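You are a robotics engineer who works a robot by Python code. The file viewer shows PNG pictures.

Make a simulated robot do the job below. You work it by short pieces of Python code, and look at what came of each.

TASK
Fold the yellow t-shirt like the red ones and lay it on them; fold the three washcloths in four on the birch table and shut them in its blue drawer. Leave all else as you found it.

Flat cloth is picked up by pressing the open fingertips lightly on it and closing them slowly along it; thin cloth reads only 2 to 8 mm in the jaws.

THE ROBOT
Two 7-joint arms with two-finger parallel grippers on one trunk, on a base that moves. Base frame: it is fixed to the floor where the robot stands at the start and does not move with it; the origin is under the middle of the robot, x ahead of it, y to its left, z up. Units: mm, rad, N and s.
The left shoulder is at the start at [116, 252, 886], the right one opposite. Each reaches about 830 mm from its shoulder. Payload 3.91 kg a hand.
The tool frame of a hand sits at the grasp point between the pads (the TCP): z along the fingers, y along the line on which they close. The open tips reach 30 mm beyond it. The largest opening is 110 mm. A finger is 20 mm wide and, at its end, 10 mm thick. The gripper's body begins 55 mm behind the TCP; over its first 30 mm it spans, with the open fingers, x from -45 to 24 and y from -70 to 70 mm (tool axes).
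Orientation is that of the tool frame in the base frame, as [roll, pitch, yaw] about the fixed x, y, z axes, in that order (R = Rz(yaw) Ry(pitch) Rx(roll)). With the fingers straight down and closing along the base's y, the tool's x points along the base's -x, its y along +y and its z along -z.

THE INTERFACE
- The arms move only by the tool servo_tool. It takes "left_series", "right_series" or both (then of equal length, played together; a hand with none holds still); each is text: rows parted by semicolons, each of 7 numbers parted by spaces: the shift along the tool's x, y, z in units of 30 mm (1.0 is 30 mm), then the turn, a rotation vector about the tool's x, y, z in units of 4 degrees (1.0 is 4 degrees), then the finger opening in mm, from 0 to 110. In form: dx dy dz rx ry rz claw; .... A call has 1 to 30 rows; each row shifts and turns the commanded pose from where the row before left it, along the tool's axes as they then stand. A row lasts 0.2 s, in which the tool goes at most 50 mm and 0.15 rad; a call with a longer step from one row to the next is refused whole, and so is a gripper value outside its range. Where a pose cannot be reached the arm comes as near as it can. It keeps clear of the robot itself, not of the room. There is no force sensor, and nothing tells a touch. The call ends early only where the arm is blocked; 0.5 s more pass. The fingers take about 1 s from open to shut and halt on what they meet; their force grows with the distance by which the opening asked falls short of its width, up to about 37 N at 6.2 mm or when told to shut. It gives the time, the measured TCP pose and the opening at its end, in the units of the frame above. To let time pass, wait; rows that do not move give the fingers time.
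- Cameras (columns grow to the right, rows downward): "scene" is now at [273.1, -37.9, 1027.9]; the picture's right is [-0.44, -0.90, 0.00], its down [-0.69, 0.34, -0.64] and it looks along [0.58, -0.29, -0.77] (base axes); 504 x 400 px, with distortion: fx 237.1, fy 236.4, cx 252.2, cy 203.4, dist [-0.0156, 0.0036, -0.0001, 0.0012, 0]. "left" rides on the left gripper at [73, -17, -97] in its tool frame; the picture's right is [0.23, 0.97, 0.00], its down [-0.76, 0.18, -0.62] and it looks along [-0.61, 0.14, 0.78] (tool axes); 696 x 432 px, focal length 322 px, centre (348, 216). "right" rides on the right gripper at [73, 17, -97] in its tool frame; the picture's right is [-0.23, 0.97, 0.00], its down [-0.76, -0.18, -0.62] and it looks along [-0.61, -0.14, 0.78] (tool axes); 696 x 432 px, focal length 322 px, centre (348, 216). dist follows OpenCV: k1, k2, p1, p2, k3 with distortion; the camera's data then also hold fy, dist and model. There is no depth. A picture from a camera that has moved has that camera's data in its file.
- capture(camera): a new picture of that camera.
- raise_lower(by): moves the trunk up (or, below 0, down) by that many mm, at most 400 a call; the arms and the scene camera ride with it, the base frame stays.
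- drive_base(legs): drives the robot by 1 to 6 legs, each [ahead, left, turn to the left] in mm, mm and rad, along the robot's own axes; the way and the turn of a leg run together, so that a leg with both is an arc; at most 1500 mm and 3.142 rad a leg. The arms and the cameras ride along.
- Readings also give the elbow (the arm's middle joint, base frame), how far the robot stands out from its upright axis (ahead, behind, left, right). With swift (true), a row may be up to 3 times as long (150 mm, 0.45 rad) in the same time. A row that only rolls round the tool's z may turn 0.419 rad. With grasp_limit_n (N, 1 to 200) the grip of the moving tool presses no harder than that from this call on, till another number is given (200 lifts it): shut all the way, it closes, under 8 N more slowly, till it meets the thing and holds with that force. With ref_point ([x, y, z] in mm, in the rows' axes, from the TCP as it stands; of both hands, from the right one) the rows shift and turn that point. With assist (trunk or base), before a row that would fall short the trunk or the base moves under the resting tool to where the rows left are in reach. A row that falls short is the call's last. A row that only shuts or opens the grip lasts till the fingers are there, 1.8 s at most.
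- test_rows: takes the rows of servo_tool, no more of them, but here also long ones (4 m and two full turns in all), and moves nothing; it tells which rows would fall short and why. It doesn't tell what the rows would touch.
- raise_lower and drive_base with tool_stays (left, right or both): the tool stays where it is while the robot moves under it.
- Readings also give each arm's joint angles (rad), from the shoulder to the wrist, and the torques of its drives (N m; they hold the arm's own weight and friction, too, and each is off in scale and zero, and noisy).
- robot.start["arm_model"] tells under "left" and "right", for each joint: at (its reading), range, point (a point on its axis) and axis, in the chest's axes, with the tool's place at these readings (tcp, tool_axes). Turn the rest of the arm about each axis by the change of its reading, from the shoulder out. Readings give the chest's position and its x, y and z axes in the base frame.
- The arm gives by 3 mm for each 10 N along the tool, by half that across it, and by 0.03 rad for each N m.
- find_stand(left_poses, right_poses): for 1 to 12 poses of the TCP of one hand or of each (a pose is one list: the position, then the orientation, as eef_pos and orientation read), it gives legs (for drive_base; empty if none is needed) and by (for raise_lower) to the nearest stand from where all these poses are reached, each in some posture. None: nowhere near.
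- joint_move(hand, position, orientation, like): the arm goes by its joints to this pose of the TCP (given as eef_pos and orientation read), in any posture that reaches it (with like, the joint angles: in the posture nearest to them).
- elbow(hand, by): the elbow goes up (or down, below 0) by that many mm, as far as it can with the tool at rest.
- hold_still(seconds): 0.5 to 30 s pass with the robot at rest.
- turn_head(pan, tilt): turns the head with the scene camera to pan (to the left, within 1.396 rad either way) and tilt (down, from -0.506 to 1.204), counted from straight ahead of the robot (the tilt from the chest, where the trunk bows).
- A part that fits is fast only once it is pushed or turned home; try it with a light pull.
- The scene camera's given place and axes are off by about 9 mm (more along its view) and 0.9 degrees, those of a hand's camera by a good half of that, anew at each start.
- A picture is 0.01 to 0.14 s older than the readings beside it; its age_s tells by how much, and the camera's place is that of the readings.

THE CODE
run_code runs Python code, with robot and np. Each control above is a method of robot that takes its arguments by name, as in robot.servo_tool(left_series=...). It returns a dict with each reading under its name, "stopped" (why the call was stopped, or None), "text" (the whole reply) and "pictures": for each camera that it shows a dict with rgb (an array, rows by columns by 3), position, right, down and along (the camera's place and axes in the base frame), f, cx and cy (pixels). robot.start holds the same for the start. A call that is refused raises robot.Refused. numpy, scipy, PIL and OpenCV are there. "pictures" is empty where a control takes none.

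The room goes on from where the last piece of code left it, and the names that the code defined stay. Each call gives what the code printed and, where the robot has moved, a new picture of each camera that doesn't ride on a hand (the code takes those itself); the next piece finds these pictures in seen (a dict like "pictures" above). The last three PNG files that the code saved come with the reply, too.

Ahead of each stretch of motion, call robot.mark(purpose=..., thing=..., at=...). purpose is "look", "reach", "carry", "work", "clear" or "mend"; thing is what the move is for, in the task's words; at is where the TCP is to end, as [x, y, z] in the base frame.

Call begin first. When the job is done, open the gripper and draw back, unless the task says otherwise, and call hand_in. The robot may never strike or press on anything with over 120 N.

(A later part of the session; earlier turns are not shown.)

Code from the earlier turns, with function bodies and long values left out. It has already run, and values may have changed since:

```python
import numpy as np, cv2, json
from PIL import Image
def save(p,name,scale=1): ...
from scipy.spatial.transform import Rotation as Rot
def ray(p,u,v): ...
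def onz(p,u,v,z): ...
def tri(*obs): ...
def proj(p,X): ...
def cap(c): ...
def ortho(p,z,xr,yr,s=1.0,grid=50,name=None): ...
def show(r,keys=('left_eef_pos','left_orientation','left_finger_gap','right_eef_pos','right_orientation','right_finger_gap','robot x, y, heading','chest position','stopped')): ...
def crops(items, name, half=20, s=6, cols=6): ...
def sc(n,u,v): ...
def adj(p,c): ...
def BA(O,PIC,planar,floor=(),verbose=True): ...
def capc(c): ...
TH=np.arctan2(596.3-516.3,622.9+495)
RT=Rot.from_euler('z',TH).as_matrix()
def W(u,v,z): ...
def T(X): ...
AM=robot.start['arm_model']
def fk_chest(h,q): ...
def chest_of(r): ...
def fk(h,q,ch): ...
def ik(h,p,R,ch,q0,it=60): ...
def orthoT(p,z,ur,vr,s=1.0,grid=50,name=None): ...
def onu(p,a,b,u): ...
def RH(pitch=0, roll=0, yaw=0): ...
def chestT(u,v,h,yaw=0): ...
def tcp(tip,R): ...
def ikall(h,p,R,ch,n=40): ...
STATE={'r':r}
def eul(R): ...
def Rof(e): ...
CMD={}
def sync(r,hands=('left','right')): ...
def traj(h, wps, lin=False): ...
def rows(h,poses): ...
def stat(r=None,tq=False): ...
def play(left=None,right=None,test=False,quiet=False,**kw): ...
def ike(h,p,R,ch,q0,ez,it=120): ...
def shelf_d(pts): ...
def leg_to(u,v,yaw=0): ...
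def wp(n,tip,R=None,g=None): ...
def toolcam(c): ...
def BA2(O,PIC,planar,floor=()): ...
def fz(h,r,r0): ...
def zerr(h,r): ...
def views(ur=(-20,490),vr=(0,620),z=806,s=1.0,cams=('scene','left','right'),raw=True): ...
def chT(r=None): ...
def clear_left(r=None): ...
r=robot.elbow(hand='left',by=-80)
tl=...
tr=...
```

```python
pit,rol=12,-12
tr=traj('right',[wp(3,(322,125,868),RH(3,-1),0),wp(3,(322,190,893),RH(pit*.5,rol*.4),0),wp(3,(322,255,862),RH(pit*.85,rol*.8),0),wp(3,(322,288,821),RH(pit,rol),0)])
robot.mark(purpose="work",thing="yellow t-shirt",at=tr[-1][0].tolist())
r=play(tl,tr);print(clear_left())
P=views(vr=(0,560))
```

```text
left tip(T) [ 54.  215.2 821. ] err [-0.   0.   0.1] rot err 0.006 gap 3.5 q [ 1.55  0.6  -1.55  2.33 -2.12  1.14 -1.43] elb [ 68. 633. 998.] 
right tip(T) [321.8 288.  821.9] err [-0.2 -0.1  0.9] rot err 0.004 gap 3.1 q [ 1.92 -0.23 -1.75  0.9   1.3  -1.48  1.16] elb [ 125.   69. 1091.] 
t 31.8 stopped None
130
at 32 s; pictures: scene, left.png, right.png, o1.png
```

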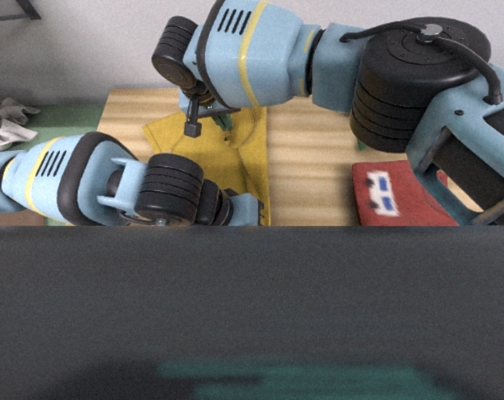

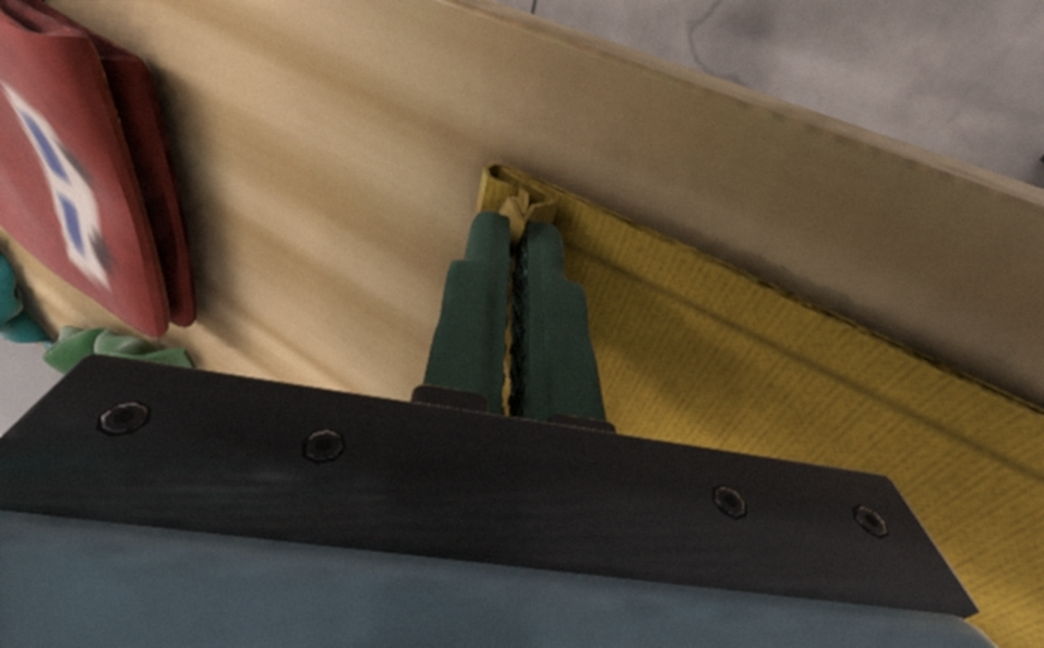

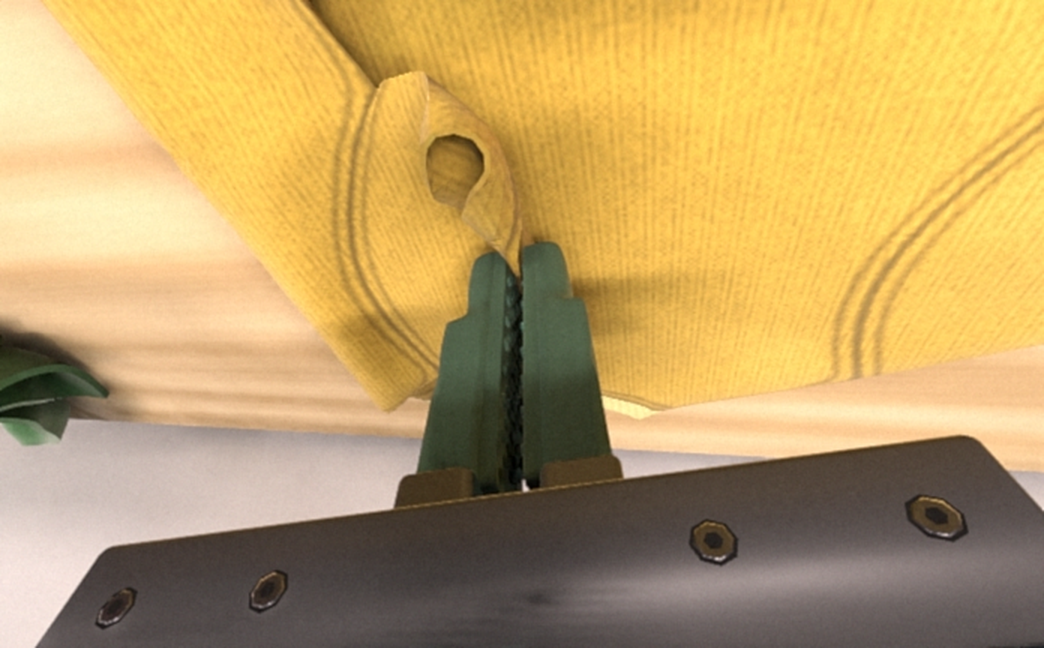

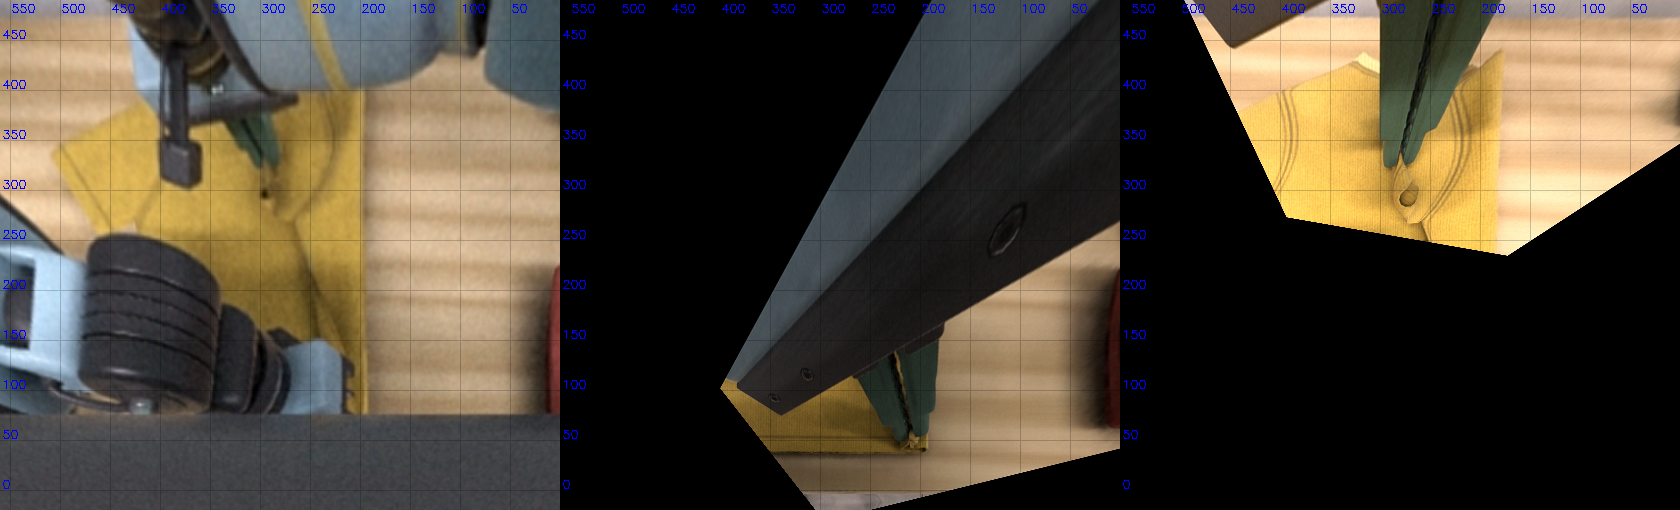

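```python
tl=traj('left',[wp(3,(54,226,820),RH(0,-20),22),wp(4,(54,265,817),RH(0,-5),24),wp(3,(56,330,850),RH(0,0),32),wp(5,(90,480,885),RH(0,8),36)])
tr=traj('right',[wp(3,(322,299,819),RH(13,-6),22),wp(4,(316,345,817),RH(16,3),24),wp(3,(300,330,870),RH(10,5),32),wp(5,(130,170,940),RH(0,0),32)])
play(tl,tr,test=True)
robot.mark(purpose="clear",thing="yellow t-shirt",at=tr[-1][0].tolist())
```

```text
every row is in reach
at 32 s; pictures: scene
```

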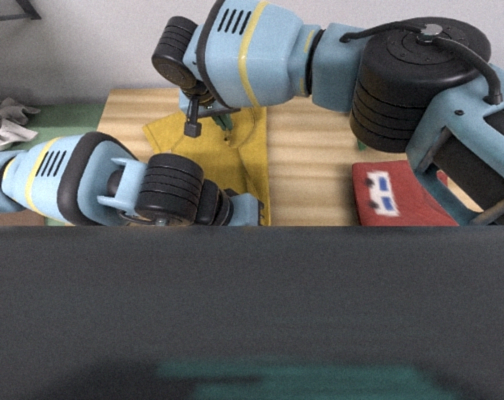

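```python
tl=traj('left',[wp(3,(54,226,820),RH(0,-20),22),wp(4,(54,265,817),RH(0,-5),24),wp(3,(56,330,845),RH(0,0),32),wp(4,(80,440,855),RH(0,8),36)])
tr=traj('right',[wp(3,(322,299,819),RH(13,-6),22),wp(4,(316,345,817),RH(16,3),24),wp(3,(300,330,870),RH(10,5),32),wp(4,(170,200,930),RH(0,0),32)])
r=play(tl,tr);print(clear_left())
P=views(vr=(0,560))
```

```text
Traceback (most recent call last):
  File "code30", line 4, in <module>
    r=play(tl,tr);print(clear_left())
  File "code16", line 41, in play
    r=robot.servo_tool(**{h+'_series':rows(h,p[i:i+30]) for h,p in ser.items()},**kw)
Refused: row 13 steps farther than a row can; nothing moved
at 32 s; pictures: scene
```

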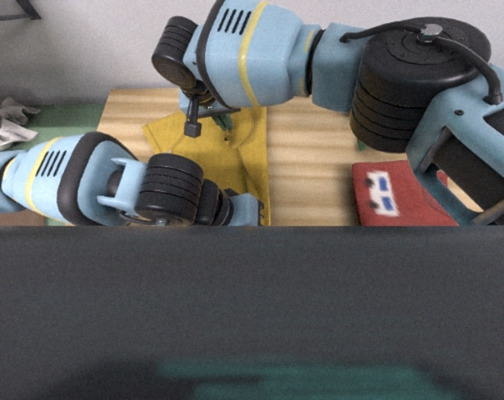

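```python
_play=play
def play(left=None,right=None,**kw):
    ser={h:p for h,p in(('left',left),('right',right)) if p is not None}
    n=max(len(p) for p in ser.values())
    ser={h:[CMD[h]]+p+[p[-1]]*(n-len(p)) for h,p in ser.items()}
    lim=3 if kw.get('swift') else 1
    need=np.ones(n)
    for h,p in ser.items():
        for i in range(n):
            need[i]=max(need[i],np.linalg.norm(p[i+1][0]-p[i][0])/(47*lim),np.linalg.norm(Rot.from_matrix(p[i][1].T@p[i+1][1]).as_rotvec())/(.14*lim))
    if need.max()>1:
        cum=np.concatenate([[0],np.cumsum(need)]);m=int(np.ceil(cum[-1]))
        s=np.interp(np.linspace(0,cum[-1],m+1)[1:],cum,np.arange(n+1))
        for h,p in ser.items():
            out=[p[0]]
            for x in s:
                i=min(int(x),n-1);f=x-i;a,b=p[i],p[i+1]
                out.append((a[0]*(1-f)+b[0]*f,a[1]@Rot.from_rotvec(f*Rot.from_matrix(a[1].T@b[1]).as_rotvec()).as_matrix(),a[2]*(1-f)+b[2]*f))
            ser[h]=out
    return _play(**{h:p[1:] for h,p in ser.items()},**kw)
r=play(tl,tr);print(clear_left())
P=views(vr=(0,560))
```

```text
left tip(T) [ 79.5 440.6 855.4] err [-0.5  0.7  0.4] rot err 0.004 gap 36.0 q [ 1.83  0.92 -1.59  2.42 -1.8   1.68 -1.64] elb [  31.  715. 1089.] 
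right tip(T) [170.3 199.8 930.1] err [ 0.4 -0.2  0.1] rot err 0.004 gap 31.4 q [ 2.04  0.3  -1.53  1.86  1.58 -1.61  1.56] elb [ 137. -107. 1138.] 
t 35.8 stopped None
89
at 36 s; pictures: scene, left.png, right.png, o1.png
```

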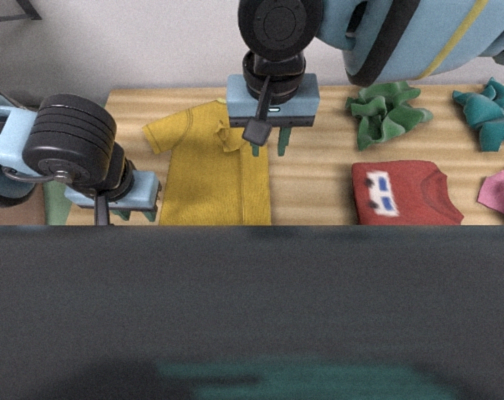

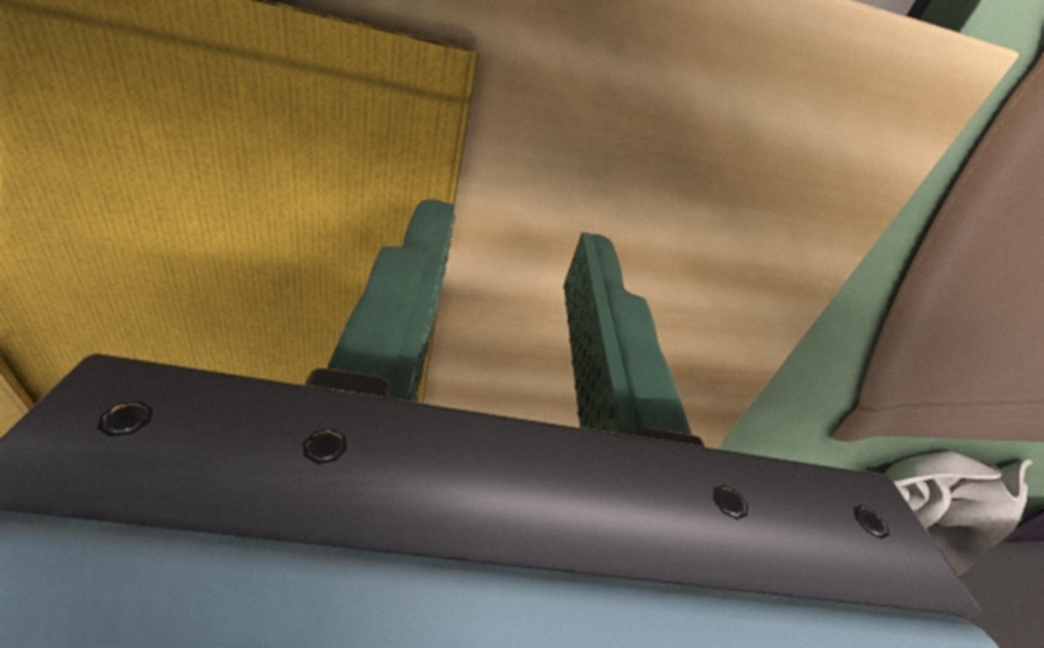

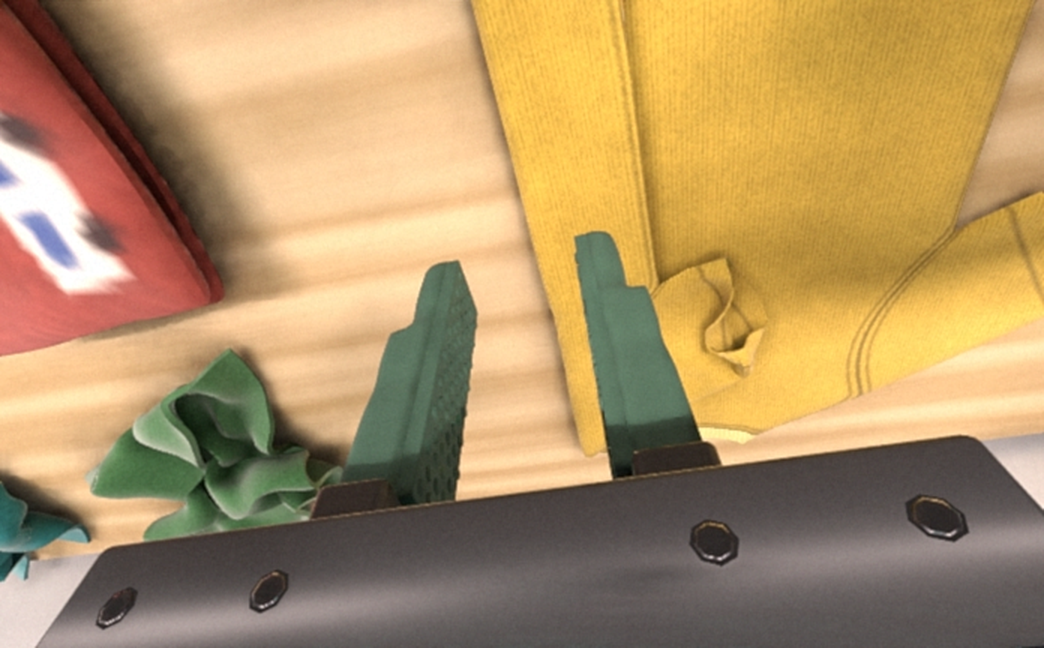

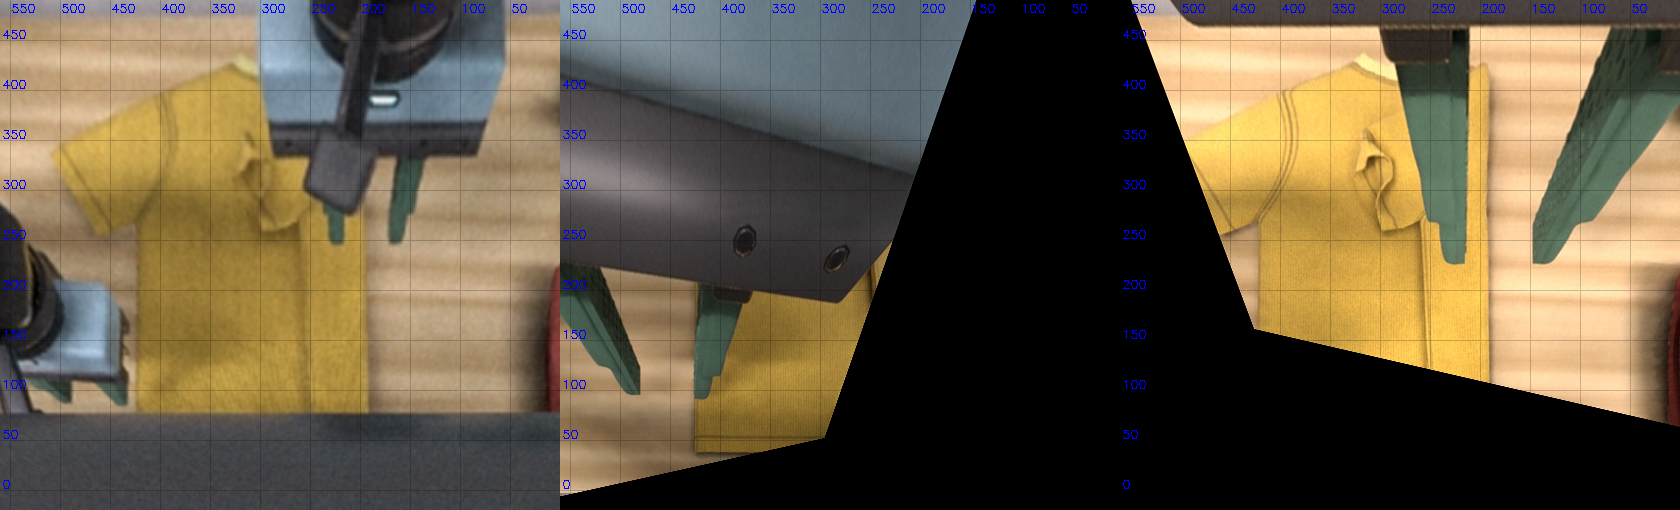

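```python
def simul(h,poses,q0,ch,k=0.0,w=None):
    q=np.array(q0,float);rg=np.array(AM[h]['range']);mid=rg.mean(1);half=(rg[:,1]-rg[:,0])/2;out=[]
    for p,R,g in poses:
        for it in range(6):
            pp,RR,pts,axs=fk(h,q,ch)
            e=np.concatenate([(p-pp)/300,Rot.from_matrix(R@RR.T).as_rotvec()])
            J=np.vstack([np.cross(axs,pp-pts).T/300,axs.T]);Ji=J.T@np.linalg.inv(J@J.T+1e-4*np.eye(6))
            dq=Ji@e
            if it<3: dq+=(np.eye(7)-Ji@J)@(-k*((q-mid)/half)**3)
            q=np.clip(q+dq,rg[:,0],rg[:,1])
        pp,RR,pts,axs=fk(h,q,ch)
        out.append((q.copy(),np.array([T(x) for x in pts]),np.linalg.norm(p-pp)))
    return out
for k in(0,0.02,0.05,0.1):
    o=simul('left',tl,[1.55,0.6,-1.55,2.33,-2.12,1.14,-1.43],chest_of(r),k);print(k,o[-1][0].round(2),o[-1][1][3].round(0))
print(r['left_joint angles'])
for st in [(-252,215,250,0),(-300,215,250,0),(-290,180,250,0.15),(-270,170,250,0.25)]:
    ch=chestT(*st);print(st)
    for h,tip,R in [('left',(322,480,806),RH(0)),('left',(322,420,865),RH(0,5)),('left',(322,360,895),RH(5,8)),('left',(322,255,820),RH(12,12)),('right',(54,402,806),RH()),('right',(54,330,820),RH(0,30))]:
        s=''
        for ez in(1100,1050,1000):
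            q,ep,er,pts=ike(h,tcp(tip,R),R,ch,r[h+'_joint angles'],ez)
            s+=' | %s e%.0f q2 %.2f q4 %.2f q6 %.2f d%.0f'%(pts[3].round(0),ep,q[1],q[3],q[5],shelf_d(pts))
        print('  ',h,tip,s)
```

```text
0 [ 1.85  0.91 -1.62  2.42 -1.8   1.66 -1.63] [  33.  714. 1093.]
0.02 [ 1.89  0.91 -1.67  2.42 -1.79  1.64 -1.62] [  34.  713. 1101.]
0.05 [ 1.93  0.91 -1.71  2.42 -1.79  1.61 -1.62] [  36.  713. 1109.]
0.1 [ 1.96  0.91 -1.74  2.42 -1.78  1.6  -1.62] [  37.  712. 1114.]
[1.827, 0.918, -1.592, 2.419, -1.803, 1.681, -1.635]
(-252, 215, 250, 0)
   left (322, 480, 806)  | [  83.  660. 1100.] e0 q2 0.71 q4 1.44 q6 1.33 d26 | [  72.  659. 1050.] e0 q2 0.70 q4 1.44 q6 1.52 d64 | [  62.  643. 1000.] e0 q2 0.63 q4 1.44 q6 1.70 d109
   left (322, 420, 865)  | [ 107.  621. 1100.] e0 q2 0.57 q4 1.46 q6 1.60 d50 | [ 100.  613. 1050.] e0 q2 0.54 q4 1.46 q6 1.78 d77 | [  92.  589. 1000.] e0 q2 0.44 q4 1.46 q6 1.96 d128
   left (322, 360, 895)  | [ 124.  581. 1100.] e0 q2 0.44 q4 1.50 q6 1.70 d77 | [ 119.  569. 1050.] e0 q2 0.39 q4 1.50 q6 1.87 d103 | [ 108.  541. 1000.] e12 q2 0.29 q4 1.50 q6 1.99 d156
   left (322, 255, 820)  | [ 144.  480. 1100.] e0 q2 0.13 q4 1.33 q6 1.47 d175 | [ 135.  484. 1050.] e0 q2 0.14 q4 1.33 q6 1.65 d179 | [ 118.  473. 1000.] e0 q2 0.10 q4 1.33 q6 1.80 d209
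   right (54, 402, 806)  | [ 111.  108. 1100.] e0 q2 -0.36 q4 1.48 q6 -1.33 d279 | [ 105.   99. 1050.] e0 q2 -0.33 q4 1.48 q6 -1.52 d279 | [  87.   96. 1000.] e0 q2 -0.32 q4 1.48 q6 -1.70 d279
   right (54, 330, 820)  | [ 144.  -62. 1100.] e0 q2 0.16 q4 2.09 q6 -0.83 d440 | [ 133.  -76. 1050.] e0 q2 0.20 q4 2.09 q6 -0.99 d440 | [ 114.  -83. 1000.] e0 q2 0.23 q4 2.09 q6 -1.14 d440
(-300, 215, 250, 0)
   left (322, 480, 806)  | [  58.  622. 1100.] e0 q2 0.57 q4 1.16 q6 1.33 d59 | [  48.  621. 1050.] e0 q2 0.57 q4 1.16 q6 1.52 d85 | [  39.  600. 1000.] e0 q2 0.48 q4 1.16 q6 1.71 d129
   left (322, 420, 865)  | [  75.  585. 1100.] e0 q2 0.45 q4 1.19 q6 1.59 d93 | [  69.  574. 1050.] e0 q2 0.41 q4 1.19 q6 1.77 d116 | [  60.  541. 1000.] e0 q2 0.29 q4 1.19 q6 1.96 d165
   left (322, 360, 895)  | [  86.  549. 1100.] e0 q2 0.34 q4 1.24 q6 1.68 d121 | [  80.  534. 1050.] e0 q2 0.28 q4 1.24 q6 1.85 d146 | [  68.  496. 1000.] e8 q2 0.15 q4 1.24 q6 1.99 d202
   left (322, 255, 820)  | [  96.  451. 1100.] e0 q2 0.04 q4 1.06 q6 1.42 d210 | [  87.  453. 1050.] e0 q2 0.05 q4 1.06 q6 1.60 d216 | [  68.  436. 1000.] e0 q2 -0.01 q4 1.06 q6 1.75 d253
   right (54, 402, 806)  | [  66.  103. 1100.] e0 q2 -0.34 q4 1.35 q6 -1.33 d279 | [  59.   94. 1050.] e0 q2 -0.31 q4 1.35 q6 -1.52 d279 | [  40.   95. 1000.] e0 q2 -0.32 q4 1.35 q6 -1.70 d279
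   right (54, 330, 820)  | [  95.  -73. 1100.] e0 q2 0.19 q4 1.96 q6 -0.79 d440 | [  84.  -85. 1050.] e0 q2 0.23 q4 1.96 q6 -0.96 d440 | [  65.  -88. 1000.] e0 q2 0.24 q4 1.96 q6 -1.12 d440
(-290, 180, 250, 0.15)
   left (322, 480, 806)  | [  38.  576. 1100.] e0 q2 0.36 q4 0.94 q6 1.32 d94 | [  29.  574. 1050.] e0 q2 0.36 q4 0.94 q6 1.52 d114 | [  22.  546. 1000.] e0 q2 0.26 q4 0.94 q6 1.72 d158
   left (322, 420, 865)  | [  50.  546. 1100.] e0 q2 0.27 q4 1.01 q6 1.58 d132 | [  45.  532. 1050.] e0 q2 0.22 q4 1.01 q6 1.77 d153 | [  38.  486. 1000.] e0 q2 0.06 q4 1.01 q6 1.96 d207
   left (322, 360, 895)  | [  59.  518. 1100.] e0 q2 0.18 q4 1.09 q6 1.66 d161 | [  53.  500. 1050.] e0 q2 0.12 q4 1.09 q6 1.84 d186 | [  41.  448. 1000.] e4 q2 -0.06 q4 1.09 q6 1.99 d247
   left (322, 255, 820)  | [  68.  427. 1100.] e0 q2 -0.10 q4 0.95 q6 1.38 d241 | [  59.  428. 1050.] e0 q2 -0.09 q4 0.95 q6 1.56 d248 | [  39.  406. 1000.] e0 q2 -0.16 q4 0.95 q6 1.72 d289
   right (54, 402, 806)  | [  99.  106. 1100.] e0 q2 -0.28 q4 1.38 q6 -1.33 d279 | [  94.   97. 1050.] e0 q2 -0.25 q4 1.38 q6 -1.52 d279 | [  75.   95. 1000.] e0 q2 -0.26 q4 1.38 q6 -1.70 d279
   right (54, 330, 820)  | [ 143.  -62. 1100.] e0 q2 0.24 q4 2.02 q6 -0.83 d440 | [ 134.  -76. 1050.] e0 q2 0.28 q4 2.02 q6 -0.99 d440 | [ 116.  -82. 1000.] e0 q2 0.29 q4 2.02 q6 -1.14 d440
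(-270, 170, 250, 0.25)
   left (322, 480, 806)  | [  34.  563. 1100.] e0 q2 0.25 q4 0.88 q6 1.32 d103 | [  25.  561. 1050.] e0 q2 0.25 q4 0.88 q6 1.52 d122 | [  19.  530. 1000.] e0 q2 0.14 q4 0.88 q6 1.73 d168
   left (322, 420, 865)  | [  45.  536. 1100.] e0 q2 0.16 q4 0.96 q6 1.58 d141 | [  40.  521. 1050.] e0 q2 0.11 q4 0.96 q6 1.77 d162 | [  33.  468. 1000.] e0 q2 -0.07 q4 0.96 q6 1.96 d220
   left (322, 360, 895)  | [  52.  509. 1100.] e0 q2 0.08 q4 1.06 q6 1.65 d171 | [  47.  491. 1050.] e0 q2 0.02 q4 1.06 q6 1.83 d195 | [  35.  435. 1000.] e2 q2 -0.17 q4 1.06 q6 1.99 d258
   left (322, 255, 820)  | [  62.  421. 1100.] e0 q2 -0.19 q4 0.94 q6 1.37 d248 | [  53.  422. 1050.] e0 q2 -0.18 q4 0.94 q6 1.56 d255 | [  34.  398. 1000.] e0 q2 -0.24 q4 0.94 q6 1.71 d297
   right (54, 402, 806)  | [ 138.  114. 1100.] e0 q2 -0.21 q4 1.48 q6 -1.33 d279 | [ 133.  105. 1050.] e0 q2 -0.18 q4 1.48 q6 -1.52 d279 | [ 115.  101. 1000.] e0 q2 -0.18 q4 1.48 q6 -1.70 d279
   right (54, 330, 820)  | [ 187.  -44. 1100.] e0 q2 0.29 q4 2.13 q6 -0.88 d440 | [ 178.  -60. 1050.] e0 q2 0.33 q4 2.13 q6 -1.03 d440 | [ 160.  -70. 1000.] e0 q2 0.35 q4 2.13 q6 -1.17 d440
at 36 s; pictures: none, as the robot has not moved
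```

```python
def simrep(h,poses,q0=None,every=1):
    r=STATE['r'];o=simul(h,poses,r[h+'_joint angles'] if q0 is None else q0,chest_of(r))
    if h=='left': print('shelf',[round(shelf_d(x[1])) for x in o][::every])
    rg=np.array(AM[h]['range'])
    print(h,'end q',o[-1][0].round(2),'elb',o[-1][1][3].round(0),'min elbow z',round(min(x[1][3][2] for x in o)),'max err',round(max(x[2] for x in o),1),'min margin',np.min([np.minimum(x[0]-rg[:,0],rg[:,1]-x[0]) for x in o],0).round(2))
    return o
orthoT(P['scene'],806,(200,480),(250,560),3,name='o1.png')
for ez in(1010,990):
    p,R,g=CMD['left'];q0,ep,er,pts=ike('left',p,R,chest_of(r),r['left_joint angles'],ez);print(ez,q0.round(2),ep)
    tl=traj('left',[wp(5,(270,470,840),RH(3,3),36),wp(3,(320,478,812),RH(0,0),36),wp(2,(320,478,803),RH(0,0),36),wp(3,(320,435,868),RH(8,1),0),wp(3,(320,365,893),RH(13,5),0),wp(3,(320,295,862),RH(13,10),0),wp(3,(320,262,821),RH(12,14),0)])
    simrep('left',tl,q0)
```

```text
1010 [ 1.42  0.86 -1.15  2.42 -1.91  1.95 -1.71] 9.196101590390565e-08
shelf [111, 98, 89, 84, 82, 84, 88, 92, 95, 96, 91, 82, 78, 81, 87, 93, 107, 128, 148, 165, 181, 194]
left end q [ 1.66  0.12 -1.35  1.32 -2.27  1.77 -2.06] elb [ 123.  479. 1021.] min elbow z 1015 max err 0.0 min margin [1.27 0.52 1.22 0.24 0.59 0.11 0.54]
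990 [ 1.33  0.83 -1.05  2.42 -1.94  1.99 -1.74] 5.199591543841974
shelf [123, 110, 101, 95, 94, 95, 99, 103, 106, 108, 102, 94, 90, 94, 100, 108, 121, 140, 159, 175, 190, 202]
left end q [ 1.62  0.11 -1.29  1.32 -2.33  1.8  -2.09] elb [ 119.  476. 1009.] min elbow z 999 max err 0.0 min margin [1.32 0.51 1.28 0.24 0.53 0.05 0.52]
at 36 s; pictures: o1.png
```

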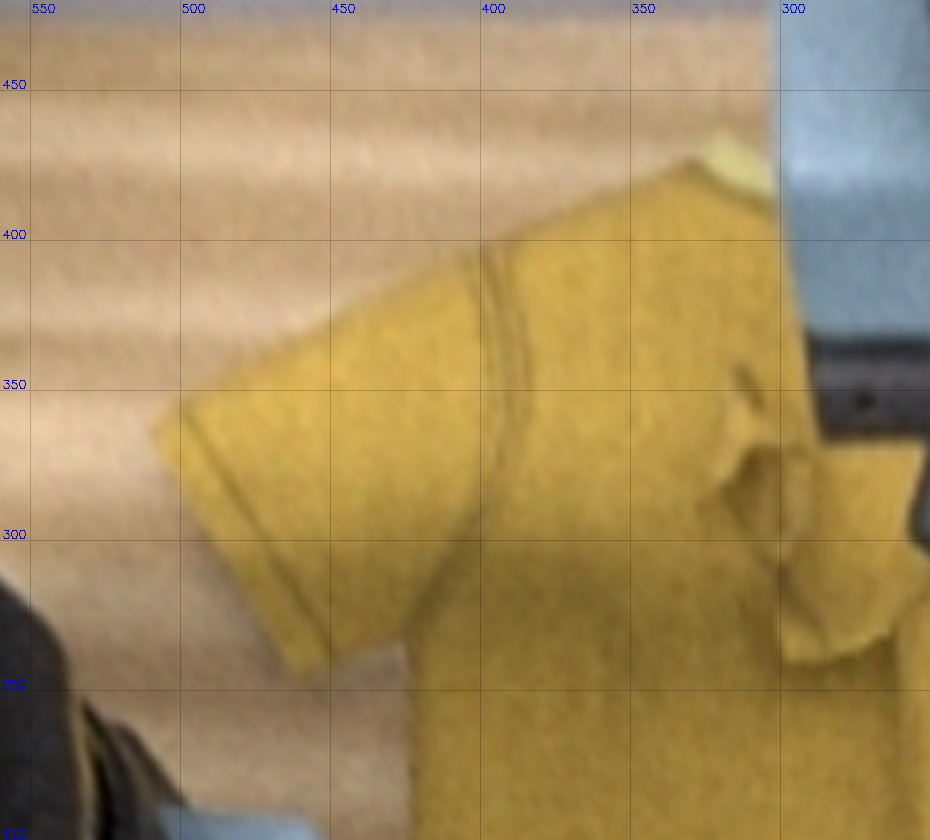

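```python
Image.fromarray(P['right']['rgb']).crop((400,140,560,300)).resize((960,960),Image.BICUBIC).save('c1.png')
for st in [(-285,180,250,0.15),(-280,170,250,0.1),(-245,170,250,0)]:
    ch=chestT(*st);print(st)
    for h,tip,R in [('left',(320,478,806),RH(0)),('left',(320,435,868),RH(8,1)),('left',(322,262,820),RH(12,12)),('right',(54,402,806),RH()),('right',(54,330,820),RH(0,30)),
       ('left',(395,330,810),RH(0,-12,90)),('left',(240,330,950),RH(0,-12,90)),('left',(75,330,830),RH(10,-12,90)),('right',(395,215,810),RH(0,15,-90)),('right',(240,215,950),RH(0,15,-90)),('right',(75,215,830),RH(10,15,-90))]:
        s=''
        for ez in(1100,1040):
            q,ep,er,pts=ike(h,tcp(tip,R),R,ch,r[h+'_joint angles'],ez)
            s+=' | %s e%.0f q2 %.2f q4 %.2f q6 %.2f d%.0f'%(pts[3].round(0),ep,q[1],q[3],q[5],shelf_d(pts))
        print('  ',h,tip,s)
```

```text
(-285, 180, 250, 0.15)
   left (320, 478, 806)  | [  40.  584. 1100.] e0 q2 0.39 q4 1.00 q6 1.32 d89 | [  29.  579. 1040.] e0 q2 0.38 q4 1.00 q6 1.56 d117
   left (320, 435, 868)  | [  31.  600. 1100.] e0 q2 0.44 q4 1.27 q6 1.44 d93 | [  26.  585. 1040.] e0 q2 0.39 q4 1.27 q6 1.65 d119
   left (322, 262, 820)  | [  73.  439. 1100.] e0 q2 -0.06 q4 1.01 q6 1.39 d228 | [  61.  438. 1040.] e0 q2 -0.06 q4 1.01 q6 1.60 d240
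   right (54, 402, 806)  | [ 104.  106. 1100.] e0 q2 -0.28 q4 1.39 q6 -1.33 d279 | [  96.   96. 1040.] e0 q2 -0.25 q4 1.39 q6 -1.55 d279
   right (54, 330, 820)  | [ 148.  -60. 1100.] e0 q2 0.23 q4 2.04 q6 -0.83 d440 | [ 136.  -76. 1040.] e0 q2 0.28 q4 2.04 q6 -1.02 d440
   left (395, 330, 810)  | [  71.  403. 1097.] e89 q2 -0.21 q4 0.23 q6 1.26 d253 | [  65.  409. 1059.] e19 q2 -0.22 q4 0.32 q6 1.51 d258
   left (240, 330, 950)  | [  34.  596. 1100.] e0 q2 0.43 q4 1.53 q6 1.63 d113 | [  34.  568. 1040.] e0 q2 0.33 q4 1.53 q6 1.87 d139
   left (75, 330, 830)  | [ -23.  672. 1100.] e0 q2 0.71 q4 2.30 q6 1.18 d149 | [ -42.  674. 1040.] e0 q2 0.73 q4 2.30 q6 1.38 d173
   right (395, 215, 810)  | [ 144.   -4. 1100.] e0 q2 0.06 q4 0.61 q6 -1.13 d500 | [ 1.31e+02 -1.00e+00  1.04e+03] e0 q2 0.04 q4 0.61 q6 -1.42 d500
   right (240, 215, 950)  | [ 141. -128. 1100.] e0 q2 0.44 q4 1.66 q6 -1.53 d483 | [ 133. -104. 1040.] e0 q2 0.35 q4 1.66 q6 -1.76 d483
   right (75, 215, 830)  | [ 142. -125. 1100.] e0 q2 0.43 q4 2.27 q6 -1.25 d505 | [ 127. -136. 1040.] e0 q2 0.46 q4 2.27 q6 -1.43 d505
(-280, 170, 250, 0.1)
   left (320, 478, 806)  | [  45.  596. 1100.] e0 q2 0.52 q4 1.12 q6 1.33 d80 | [  33.  592. 1040.] e0 q2 0.51 q4 1.12 q6 1.56 d109
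   left (320, 435, 868)  | [  37.  608. 1100.] e0 q2 0.56 q4 1.37 q6 1.44 d86 | [  32.  595. 1040.] e0 q2 0.51 q4 1.37 q6 1.65 d112
   left (322, 262, 820)  | [  90.  453. 1100.] e0 q2 0.07 q4 1.16 q6 1.41 d209 | [  78.  453. 1040.] e0 q2 0.07 q4 1.16 q6 1.62 d221
   right (54, 402, 806)  | [  89.  104. 1100.] e0 q2 -0.38 q4 1.30 q6 -1.33 d279 | [  81.   95. 1040.] e0 q2 -0.35 q4 1.30 q6 -1.55 d279
   right (54, 330, 820)  | [ 141.  -62. 1100.] e0 q2 0.15 q4 1.98 q6 -0.82 d440 | [ 129.  -78. 1040.] e0 q2 0.20 q4 1.98 q6 -1.02 d440
   left (395, 330, 810)  | [  90.  400. 1101.] e80 q2 -0.13 q4 0.28 q6 1.25 d257 | [  81.  404. 1050.] e6 q2 -0.15 q4 0.37 q6 1.56 d262
   left (240, 330, 950)  | [  41.  603. 1100.] e0 q2 0.54 q4 1.62 q6 1.62 d105 | [  42.  577. 1040.] e0 q2 0.44 q4 1.62 q6 1.86 d130
   left (75, 330, 830)  | [ -18.  673. 1100.] e0 q2 0.82 q4 2.37 q6 1.19 d146 | [ -38.  675. 1040.] e0 q2 0.83 q4 2.37 q6 1.38 d171
   right (395, 215, 810)  | [ 123.   34. 1100.] e5 q2 -0.18 q4 0.36 q6 -1.13 d498 | [ 107.   44. 1042.] e1 q2 -0.26 q4 0.40 q6 -1.50 d500
   right (240, 215, 950)  | [ 137. -126. 1100.] e0 q2 0.34 q4 1.59 q6 -1.53 d483 | [ 128. -102. 1040.] e0 q2 0.26 q4 1.59 q6 -1.76 d483
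   right (75, 215, 830)  | [ 137. -127. 1100.] e0 q2 0.34 q4 2.22 q6 -1.24 d505 | [ 123. -137. 1040.] e0 q2 0.37 q4 2.22 q6 -1.42 d505
(-245, 170, 250, 0)
   left (320, 478, 806)  | [  69.  641. 1100.] e0 q2 0.80 q4 1.47 q6 1.33 d44 | [  56.  637. 1040.] e0 q2 0.79 q4 1.47 q6 1.55 d82
   left (320, 435, 868)  | [  66.  644. 1100.] e0 q2 0.82 q4 1.68 q6 1.46 d52 | [  60.  633. 1040.] e0 q2 0.76 q4 1.68 q6 1.66 d83
   left (322, 262, 820)  | [ 145.  488. 1100.] e0 q2 0.29 q4 1.49 q6 1.48 d167 | [ 132.  490. 1040.] e0 q2 0.29 q4 1.49 q6 1.68 d176
   right (54, 402, 806)  | [ 115.   69. 1098.] e64 q2 -0.38 q4 1.30 q6 -1.33 d301 | [ 100.   69. 1036.] e48 q2 -0.38 q4 1.29 q6 -1.55 d296
   right (54, 330, 820)  | [ 151.  -59. 1100.] e0 q2 0.02 q4 1.98 q6 -0.83 d440 | [ 139.  -75. 1040.] e0 q2 0.07 q4 1.98 q6 -1.02 d440
   left (395, 330, 810)  | [ 135.  525. 1100.] e0 q2 0.40 q4 1.02 q6 1.20 d131 | [ 123.  522. 1040.] e0 q2 0.39 q4 1.02 q6 1.44 d148
   left (240, 330, 950)  | [  78.  630. 1100.] e0 q2 0.76 q4 1.89 q6 1.60 d65 | [  80.  608. 1040.] e0 q2 0.66 q4 1.89 q6 1.83 d94
   left (75, 330, 830)  | [  30.  679. 1100.] e28 q2 0.96 q4 2.49 q6 1.23 d105 | [   5.  683. 1040.] e26 q2 0.99 q4 2.49 q6 1.41 d140
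   right (395, 215, 810)  | [1.41e+02 1.00e+00 1.10e+03] e0 q2 -0.17 q4 0.52 q6 -1.13 d500 | [ 127.    5. 1040.] e0 q2 -0.19 q4 0.52 q6 -1.44 d500
   right (240, 215, 950)  | [ 148. -130. 1100.] e0 q2 0.23 q4 1.62 q6 -1.53 d483 | [ 139. -106. 1040.] e0 q2 0.15 q4 1.62 q6 -1.76 d483
   right (75, 215, 830)  | [ 149. -122. 1100.] e0 q2 0.21 q4 2.22 q6 -1.26 d505 | [ 135. -134. 1040.] e0 q2 0.24 q4 2.22 q6 -1.44 d505
at 36 s; pictures: c1.png
```

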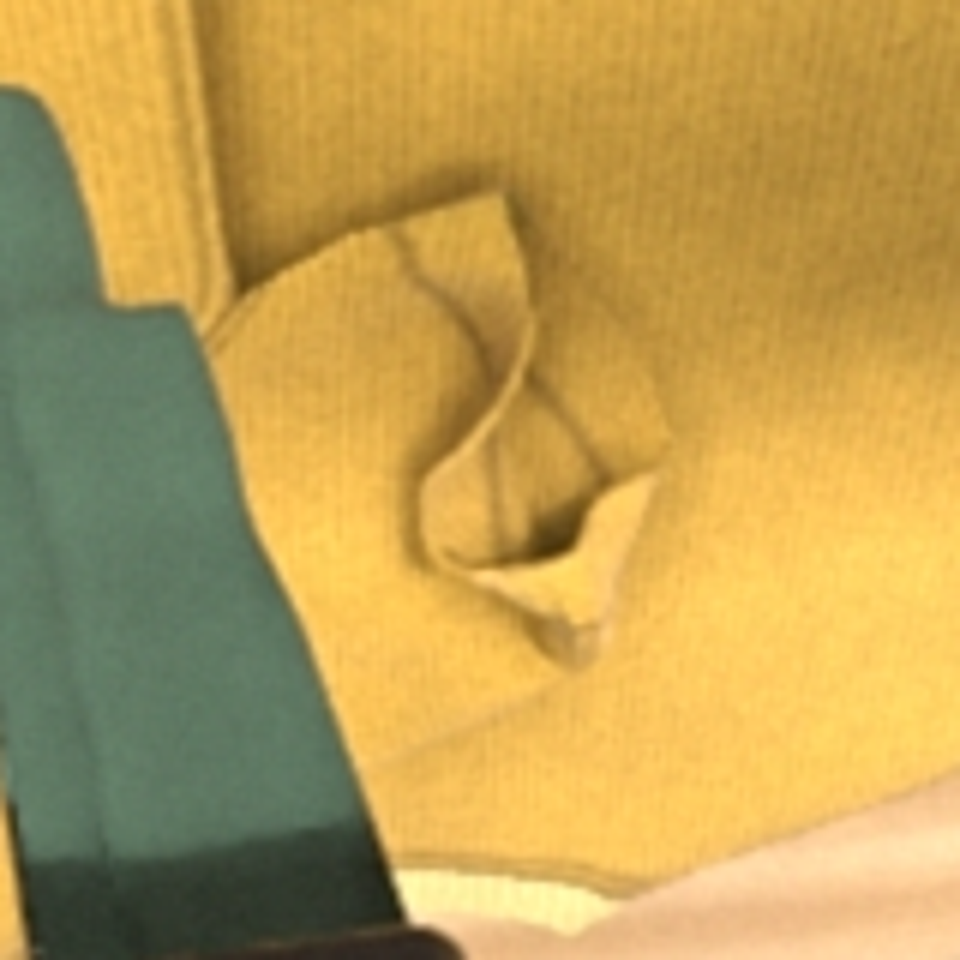

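```python
lg=leg_to(-270,168,0.14);print(lg)
robot.mark(purpose="reach",thing="yellow t-shirt",at=W(30,437,885).tolist())
r=robot.drive_base(legs=[lg]);sync(r);stat(r);print(T([*r['robot x, y, heading'][:2],0]),r['robot x, y, heading'][2]-TH)
for ez in(1010,):
    p,R,g=CMD['left'];q0,ep,er,pts=ike('left',p,R,chest_of(r),r['left_joint angles'],ez);print(ez,q0.round(2),ep)
    tl=traj('left',[wp(7,(270,470,840),RH(3,3),36),wp(3,(320,478,812),RH(0,0),36),wp(2,(320,478,803),RH(0,0),36),wp(3,(320,435,868),RH(8,1),0),wp(3,(320,365,893),RH(13,5),0),wp(3,(320,295,862),RH(13,10),0),wp(3,(320,262,821),RH(12,14),0)])
    simrep('left',tl,q0)
tr=traj('right',[wp(5,(322,262,850),RH(8,4),0),wp(2,(326,282,813),RH(10,6),0),wp(5,(331,352,812),RH(14,10),0),wp(3,(290,365,870),RH(10,8),20),wp(6,(70,395,860),RH(0,2),32),wp(2,(54,401,830),RH(0,0),32)])
play(right=tr,test=True)
```

```text
[-21.197297563584293, -45.80552810149456, 0.13944096255317745]
left tip(T) [ 27.8 436.7 855.5] err [0. 0. 0.] rot err 0.0 gap 36.0 q [ 1.83  0.92 -1.59  2.42 -1.81  1.68 -1.63] elb [ -58.  702. 1088.] 
right tip(T) [150.3 211.6 930.6] err [0. 0. 0.] rot err 0.0 gap 31.4 q [ 2.04  0.3  -1.53  1.86  1.59 -1.61  1.56] elb [ 161.  -97. 1138.] 
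t 37.2 stopped None
[-271.94902701  167.33862886    0.        ] 0.13755903744682257
1010 [ 1.42  0.86 -1.15  2.42 -1.9   1.95 -1.71] 9.648463935192788e-08
shelf [172, 155, 139, 127, 118, 112, 108, 108, 112, 117, 120, 122, 117, 111, 112, 119, 130, 141, 155, 172, 189, 204, 220, 233]
left end q [ 1.7   0.   -1.37  1.14 -2.28  1.67 -2.24] elb [  73.  444. 1031.] min elbow z 1015 max err 0.0 min margin [1.23 0.41 1.2  0.23 0.59 0.1  0.3 ]
right hand would fall short: row 20, 21, 22 (row 20: the arm would meet the other arm; short by 35.0 mm and 0.035 rad; no clear posture reaches the last pose from here; it does with the base 71.0 mm ahead and 71.0 to the left; it does with the tool turned by [0.349, 0.401, 0.0] rad about the base axes; with assist the robot looks for a place from which the rows are in reach)
at 37 s; pictures: scene
```

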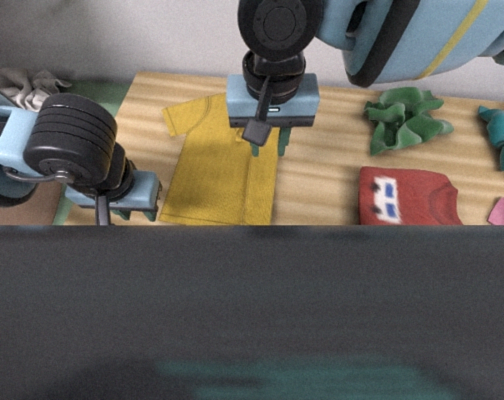

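```python
r=robot.elbow(hand='left',by=-80);STATE['r']=r;print(T(r['left_elbow']),r['left_joint angles'])
tl=traj('left',[wp(5,(190,380,860),RH(6,0),20),wp(4,(315,278,835),RH(10,0),0),wp(2,(326,284,813),RH(10,0),0),wp(5,(331,352,812),RH(10,0),0),wp(3,(326,420,835),RH(5,0),20),wp(3,(320,478,828),RH(0,0),36)])
tr=traj('right',[wp(5,(70,170,900),RH(0,0),32),wp(4,(54,170,880),RH(0,0),32),wp(2,(54,180,875),RH(0,0),32),wp(5,(54,260,860),RH(0,0),32),wp(3,(54,345,845),RH(0,0),32),wp(3,(54,401,828),RH(0,0),32)])
simrep('left',tl);simrep('right',tr)
play(tl,tr,test=True)
```

```text
[ -75.73611367  690.0662947  1015.6       ] [1.452, 0.871, -1.187, 2.417, -1.895, 1.925, -1.707]
shelf [175, 163, 152, 145, 143, 148, 161, 178, 191, 197, 198, 195, 189, 183, 176, 168, 157, 142, 130, 120, 112, 106]
left end q [ 1.69  0.46 -1.19  1.13 -1.95  1.63 -2.68] elb [  32.  590. 1041.] min elbow z 1017 max err 0.0 min margin [1.28 0.55 1.3  0.18 0.72 0.13 0.32]
right end q [ 1.85 -0.31 -1.67  1.38  1.4  -1.49  1.85] elb [ 108.   98. 1076.] min elbow z 1076 max err 0.0 min margin [0.94 0.1  0.89 0.27 1.29 0.41 0.99]
every row is in reach
at 38 s; pictures: scene
```

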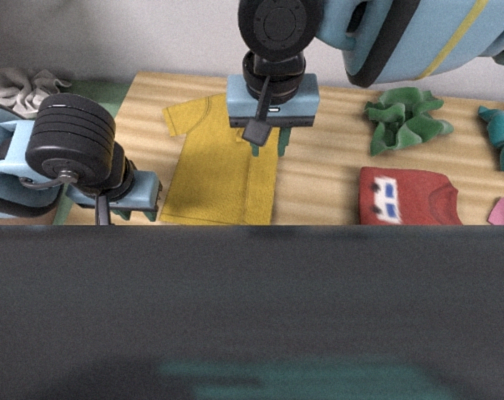

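```python
robot.mark(purpose="work",thing="yellow t-shirt",at=tl[15][0].tolist())
r=play(tl,tr);print(clear_left())
P={c:capc(c) for c in('scene','left','right')}
save(P['left'],'left.png',1.5);save(P['right'],'right.png',1.5)
a=orthoT(P['right'],805,(-20,200),(320,500),3);b=orthoT(P['left'],805,(230,450),(270,540),3)
Image.fromarray(np.hstack([a,b])).save('o1.png')
```

```text
left tip(T) [320.1 478.5 827.4] err [-0.1  0.6 -0.6] rot err 0.006 gap 36.5 q [ 1.76  0.48 -1.33  1.13 -1.84  1.56 -2.66] elb [  34.  596. 1058.] 
right tip(T) [ 53.8 401.9 827.6] err [-0.1  0.9 -0.4] rot err 0.006 gap 31.4 q [ 1.77 -0.3  -1.6   1.38  1.32 -1.57  1.83] elb [ 104.   97. 1056.] 
t 43.7 stopped None
93
at 44 s; pictures: scene, left.png, right.png, o1.png
```

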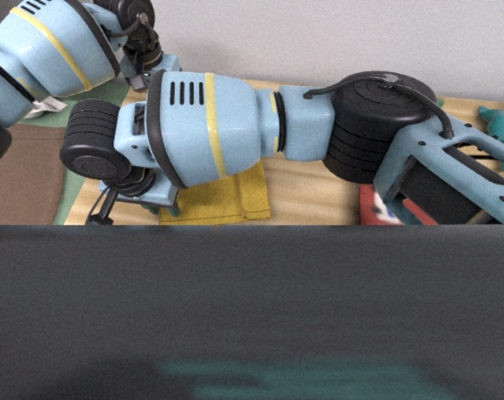

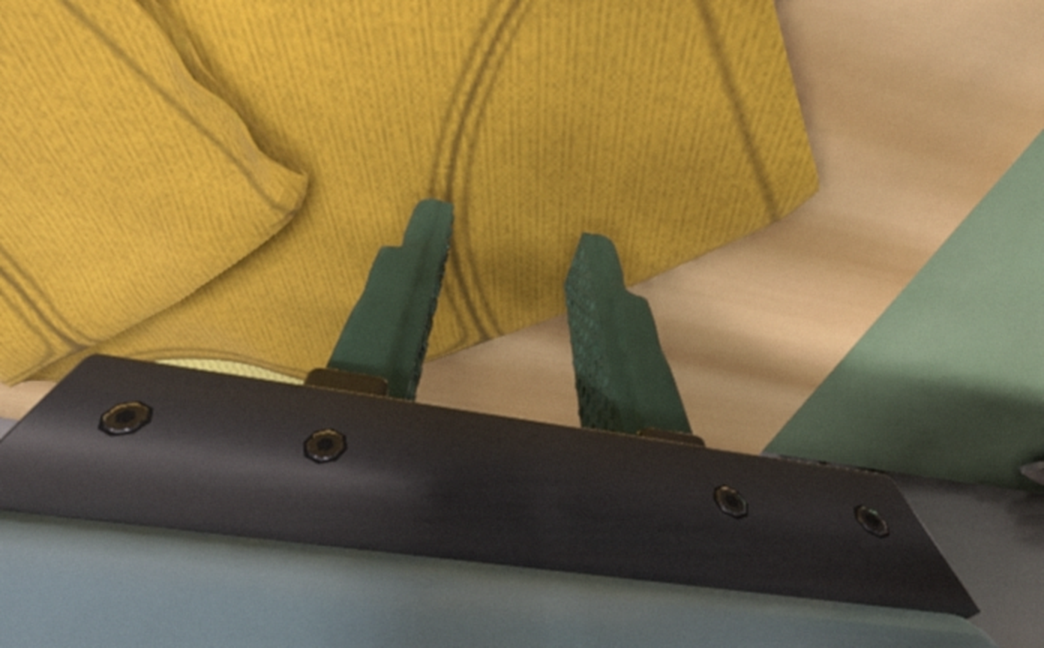

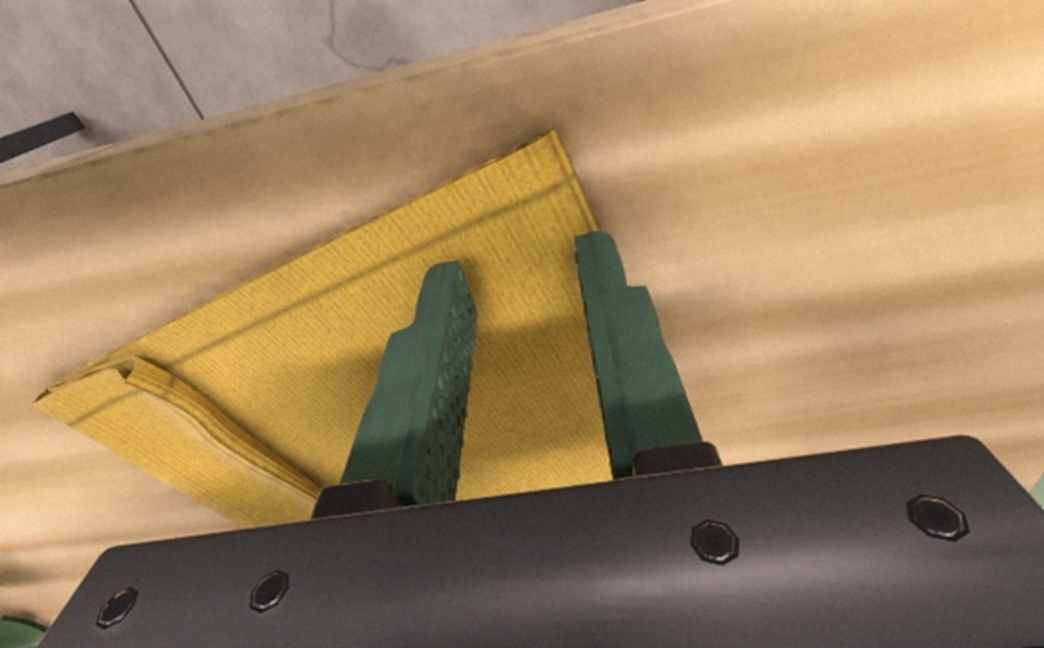

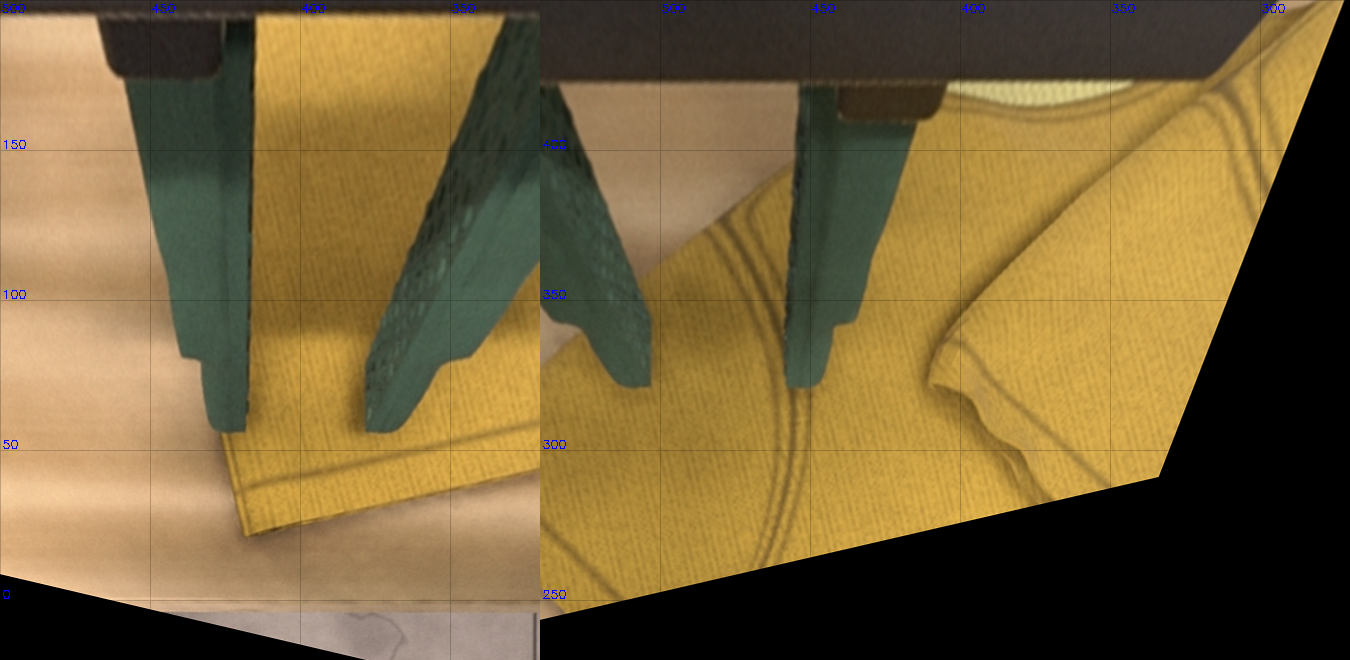

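```python
def px(p,a,b,z=805,k=1.5): return T(onz(p,(a+.5)/k-.5,(b+.5)/k-.5,z)).round(1)
print('hem L',px(P['right'],554,129),'hem R',px(P['right'],35,402,807),'flap',px(P['right'],135,357,812))
print('cuffL tip',px(P['left'],819,188),'cuffR tip',px(P['left'],307,177,812),'shoulder fold',px(P['left'],8,385,808))
Image.fromarray(np.hstack([orthoT(P[c],806,(-20,490),(100,620),1.1) for c in P])).save('o1.png')
```

```text
hem L [ 21.3 418.3 805. ] hem R [ 80.8 181.1 807. ] flap [ 65.1 247.6 812. ]
cuffL tip [288.4 573.7 805. ] cuffR tip [319.2 413.1 812. ] shoulder fold [449.9 277.7 808. ]
at 44 s; pictures: o1.png
```

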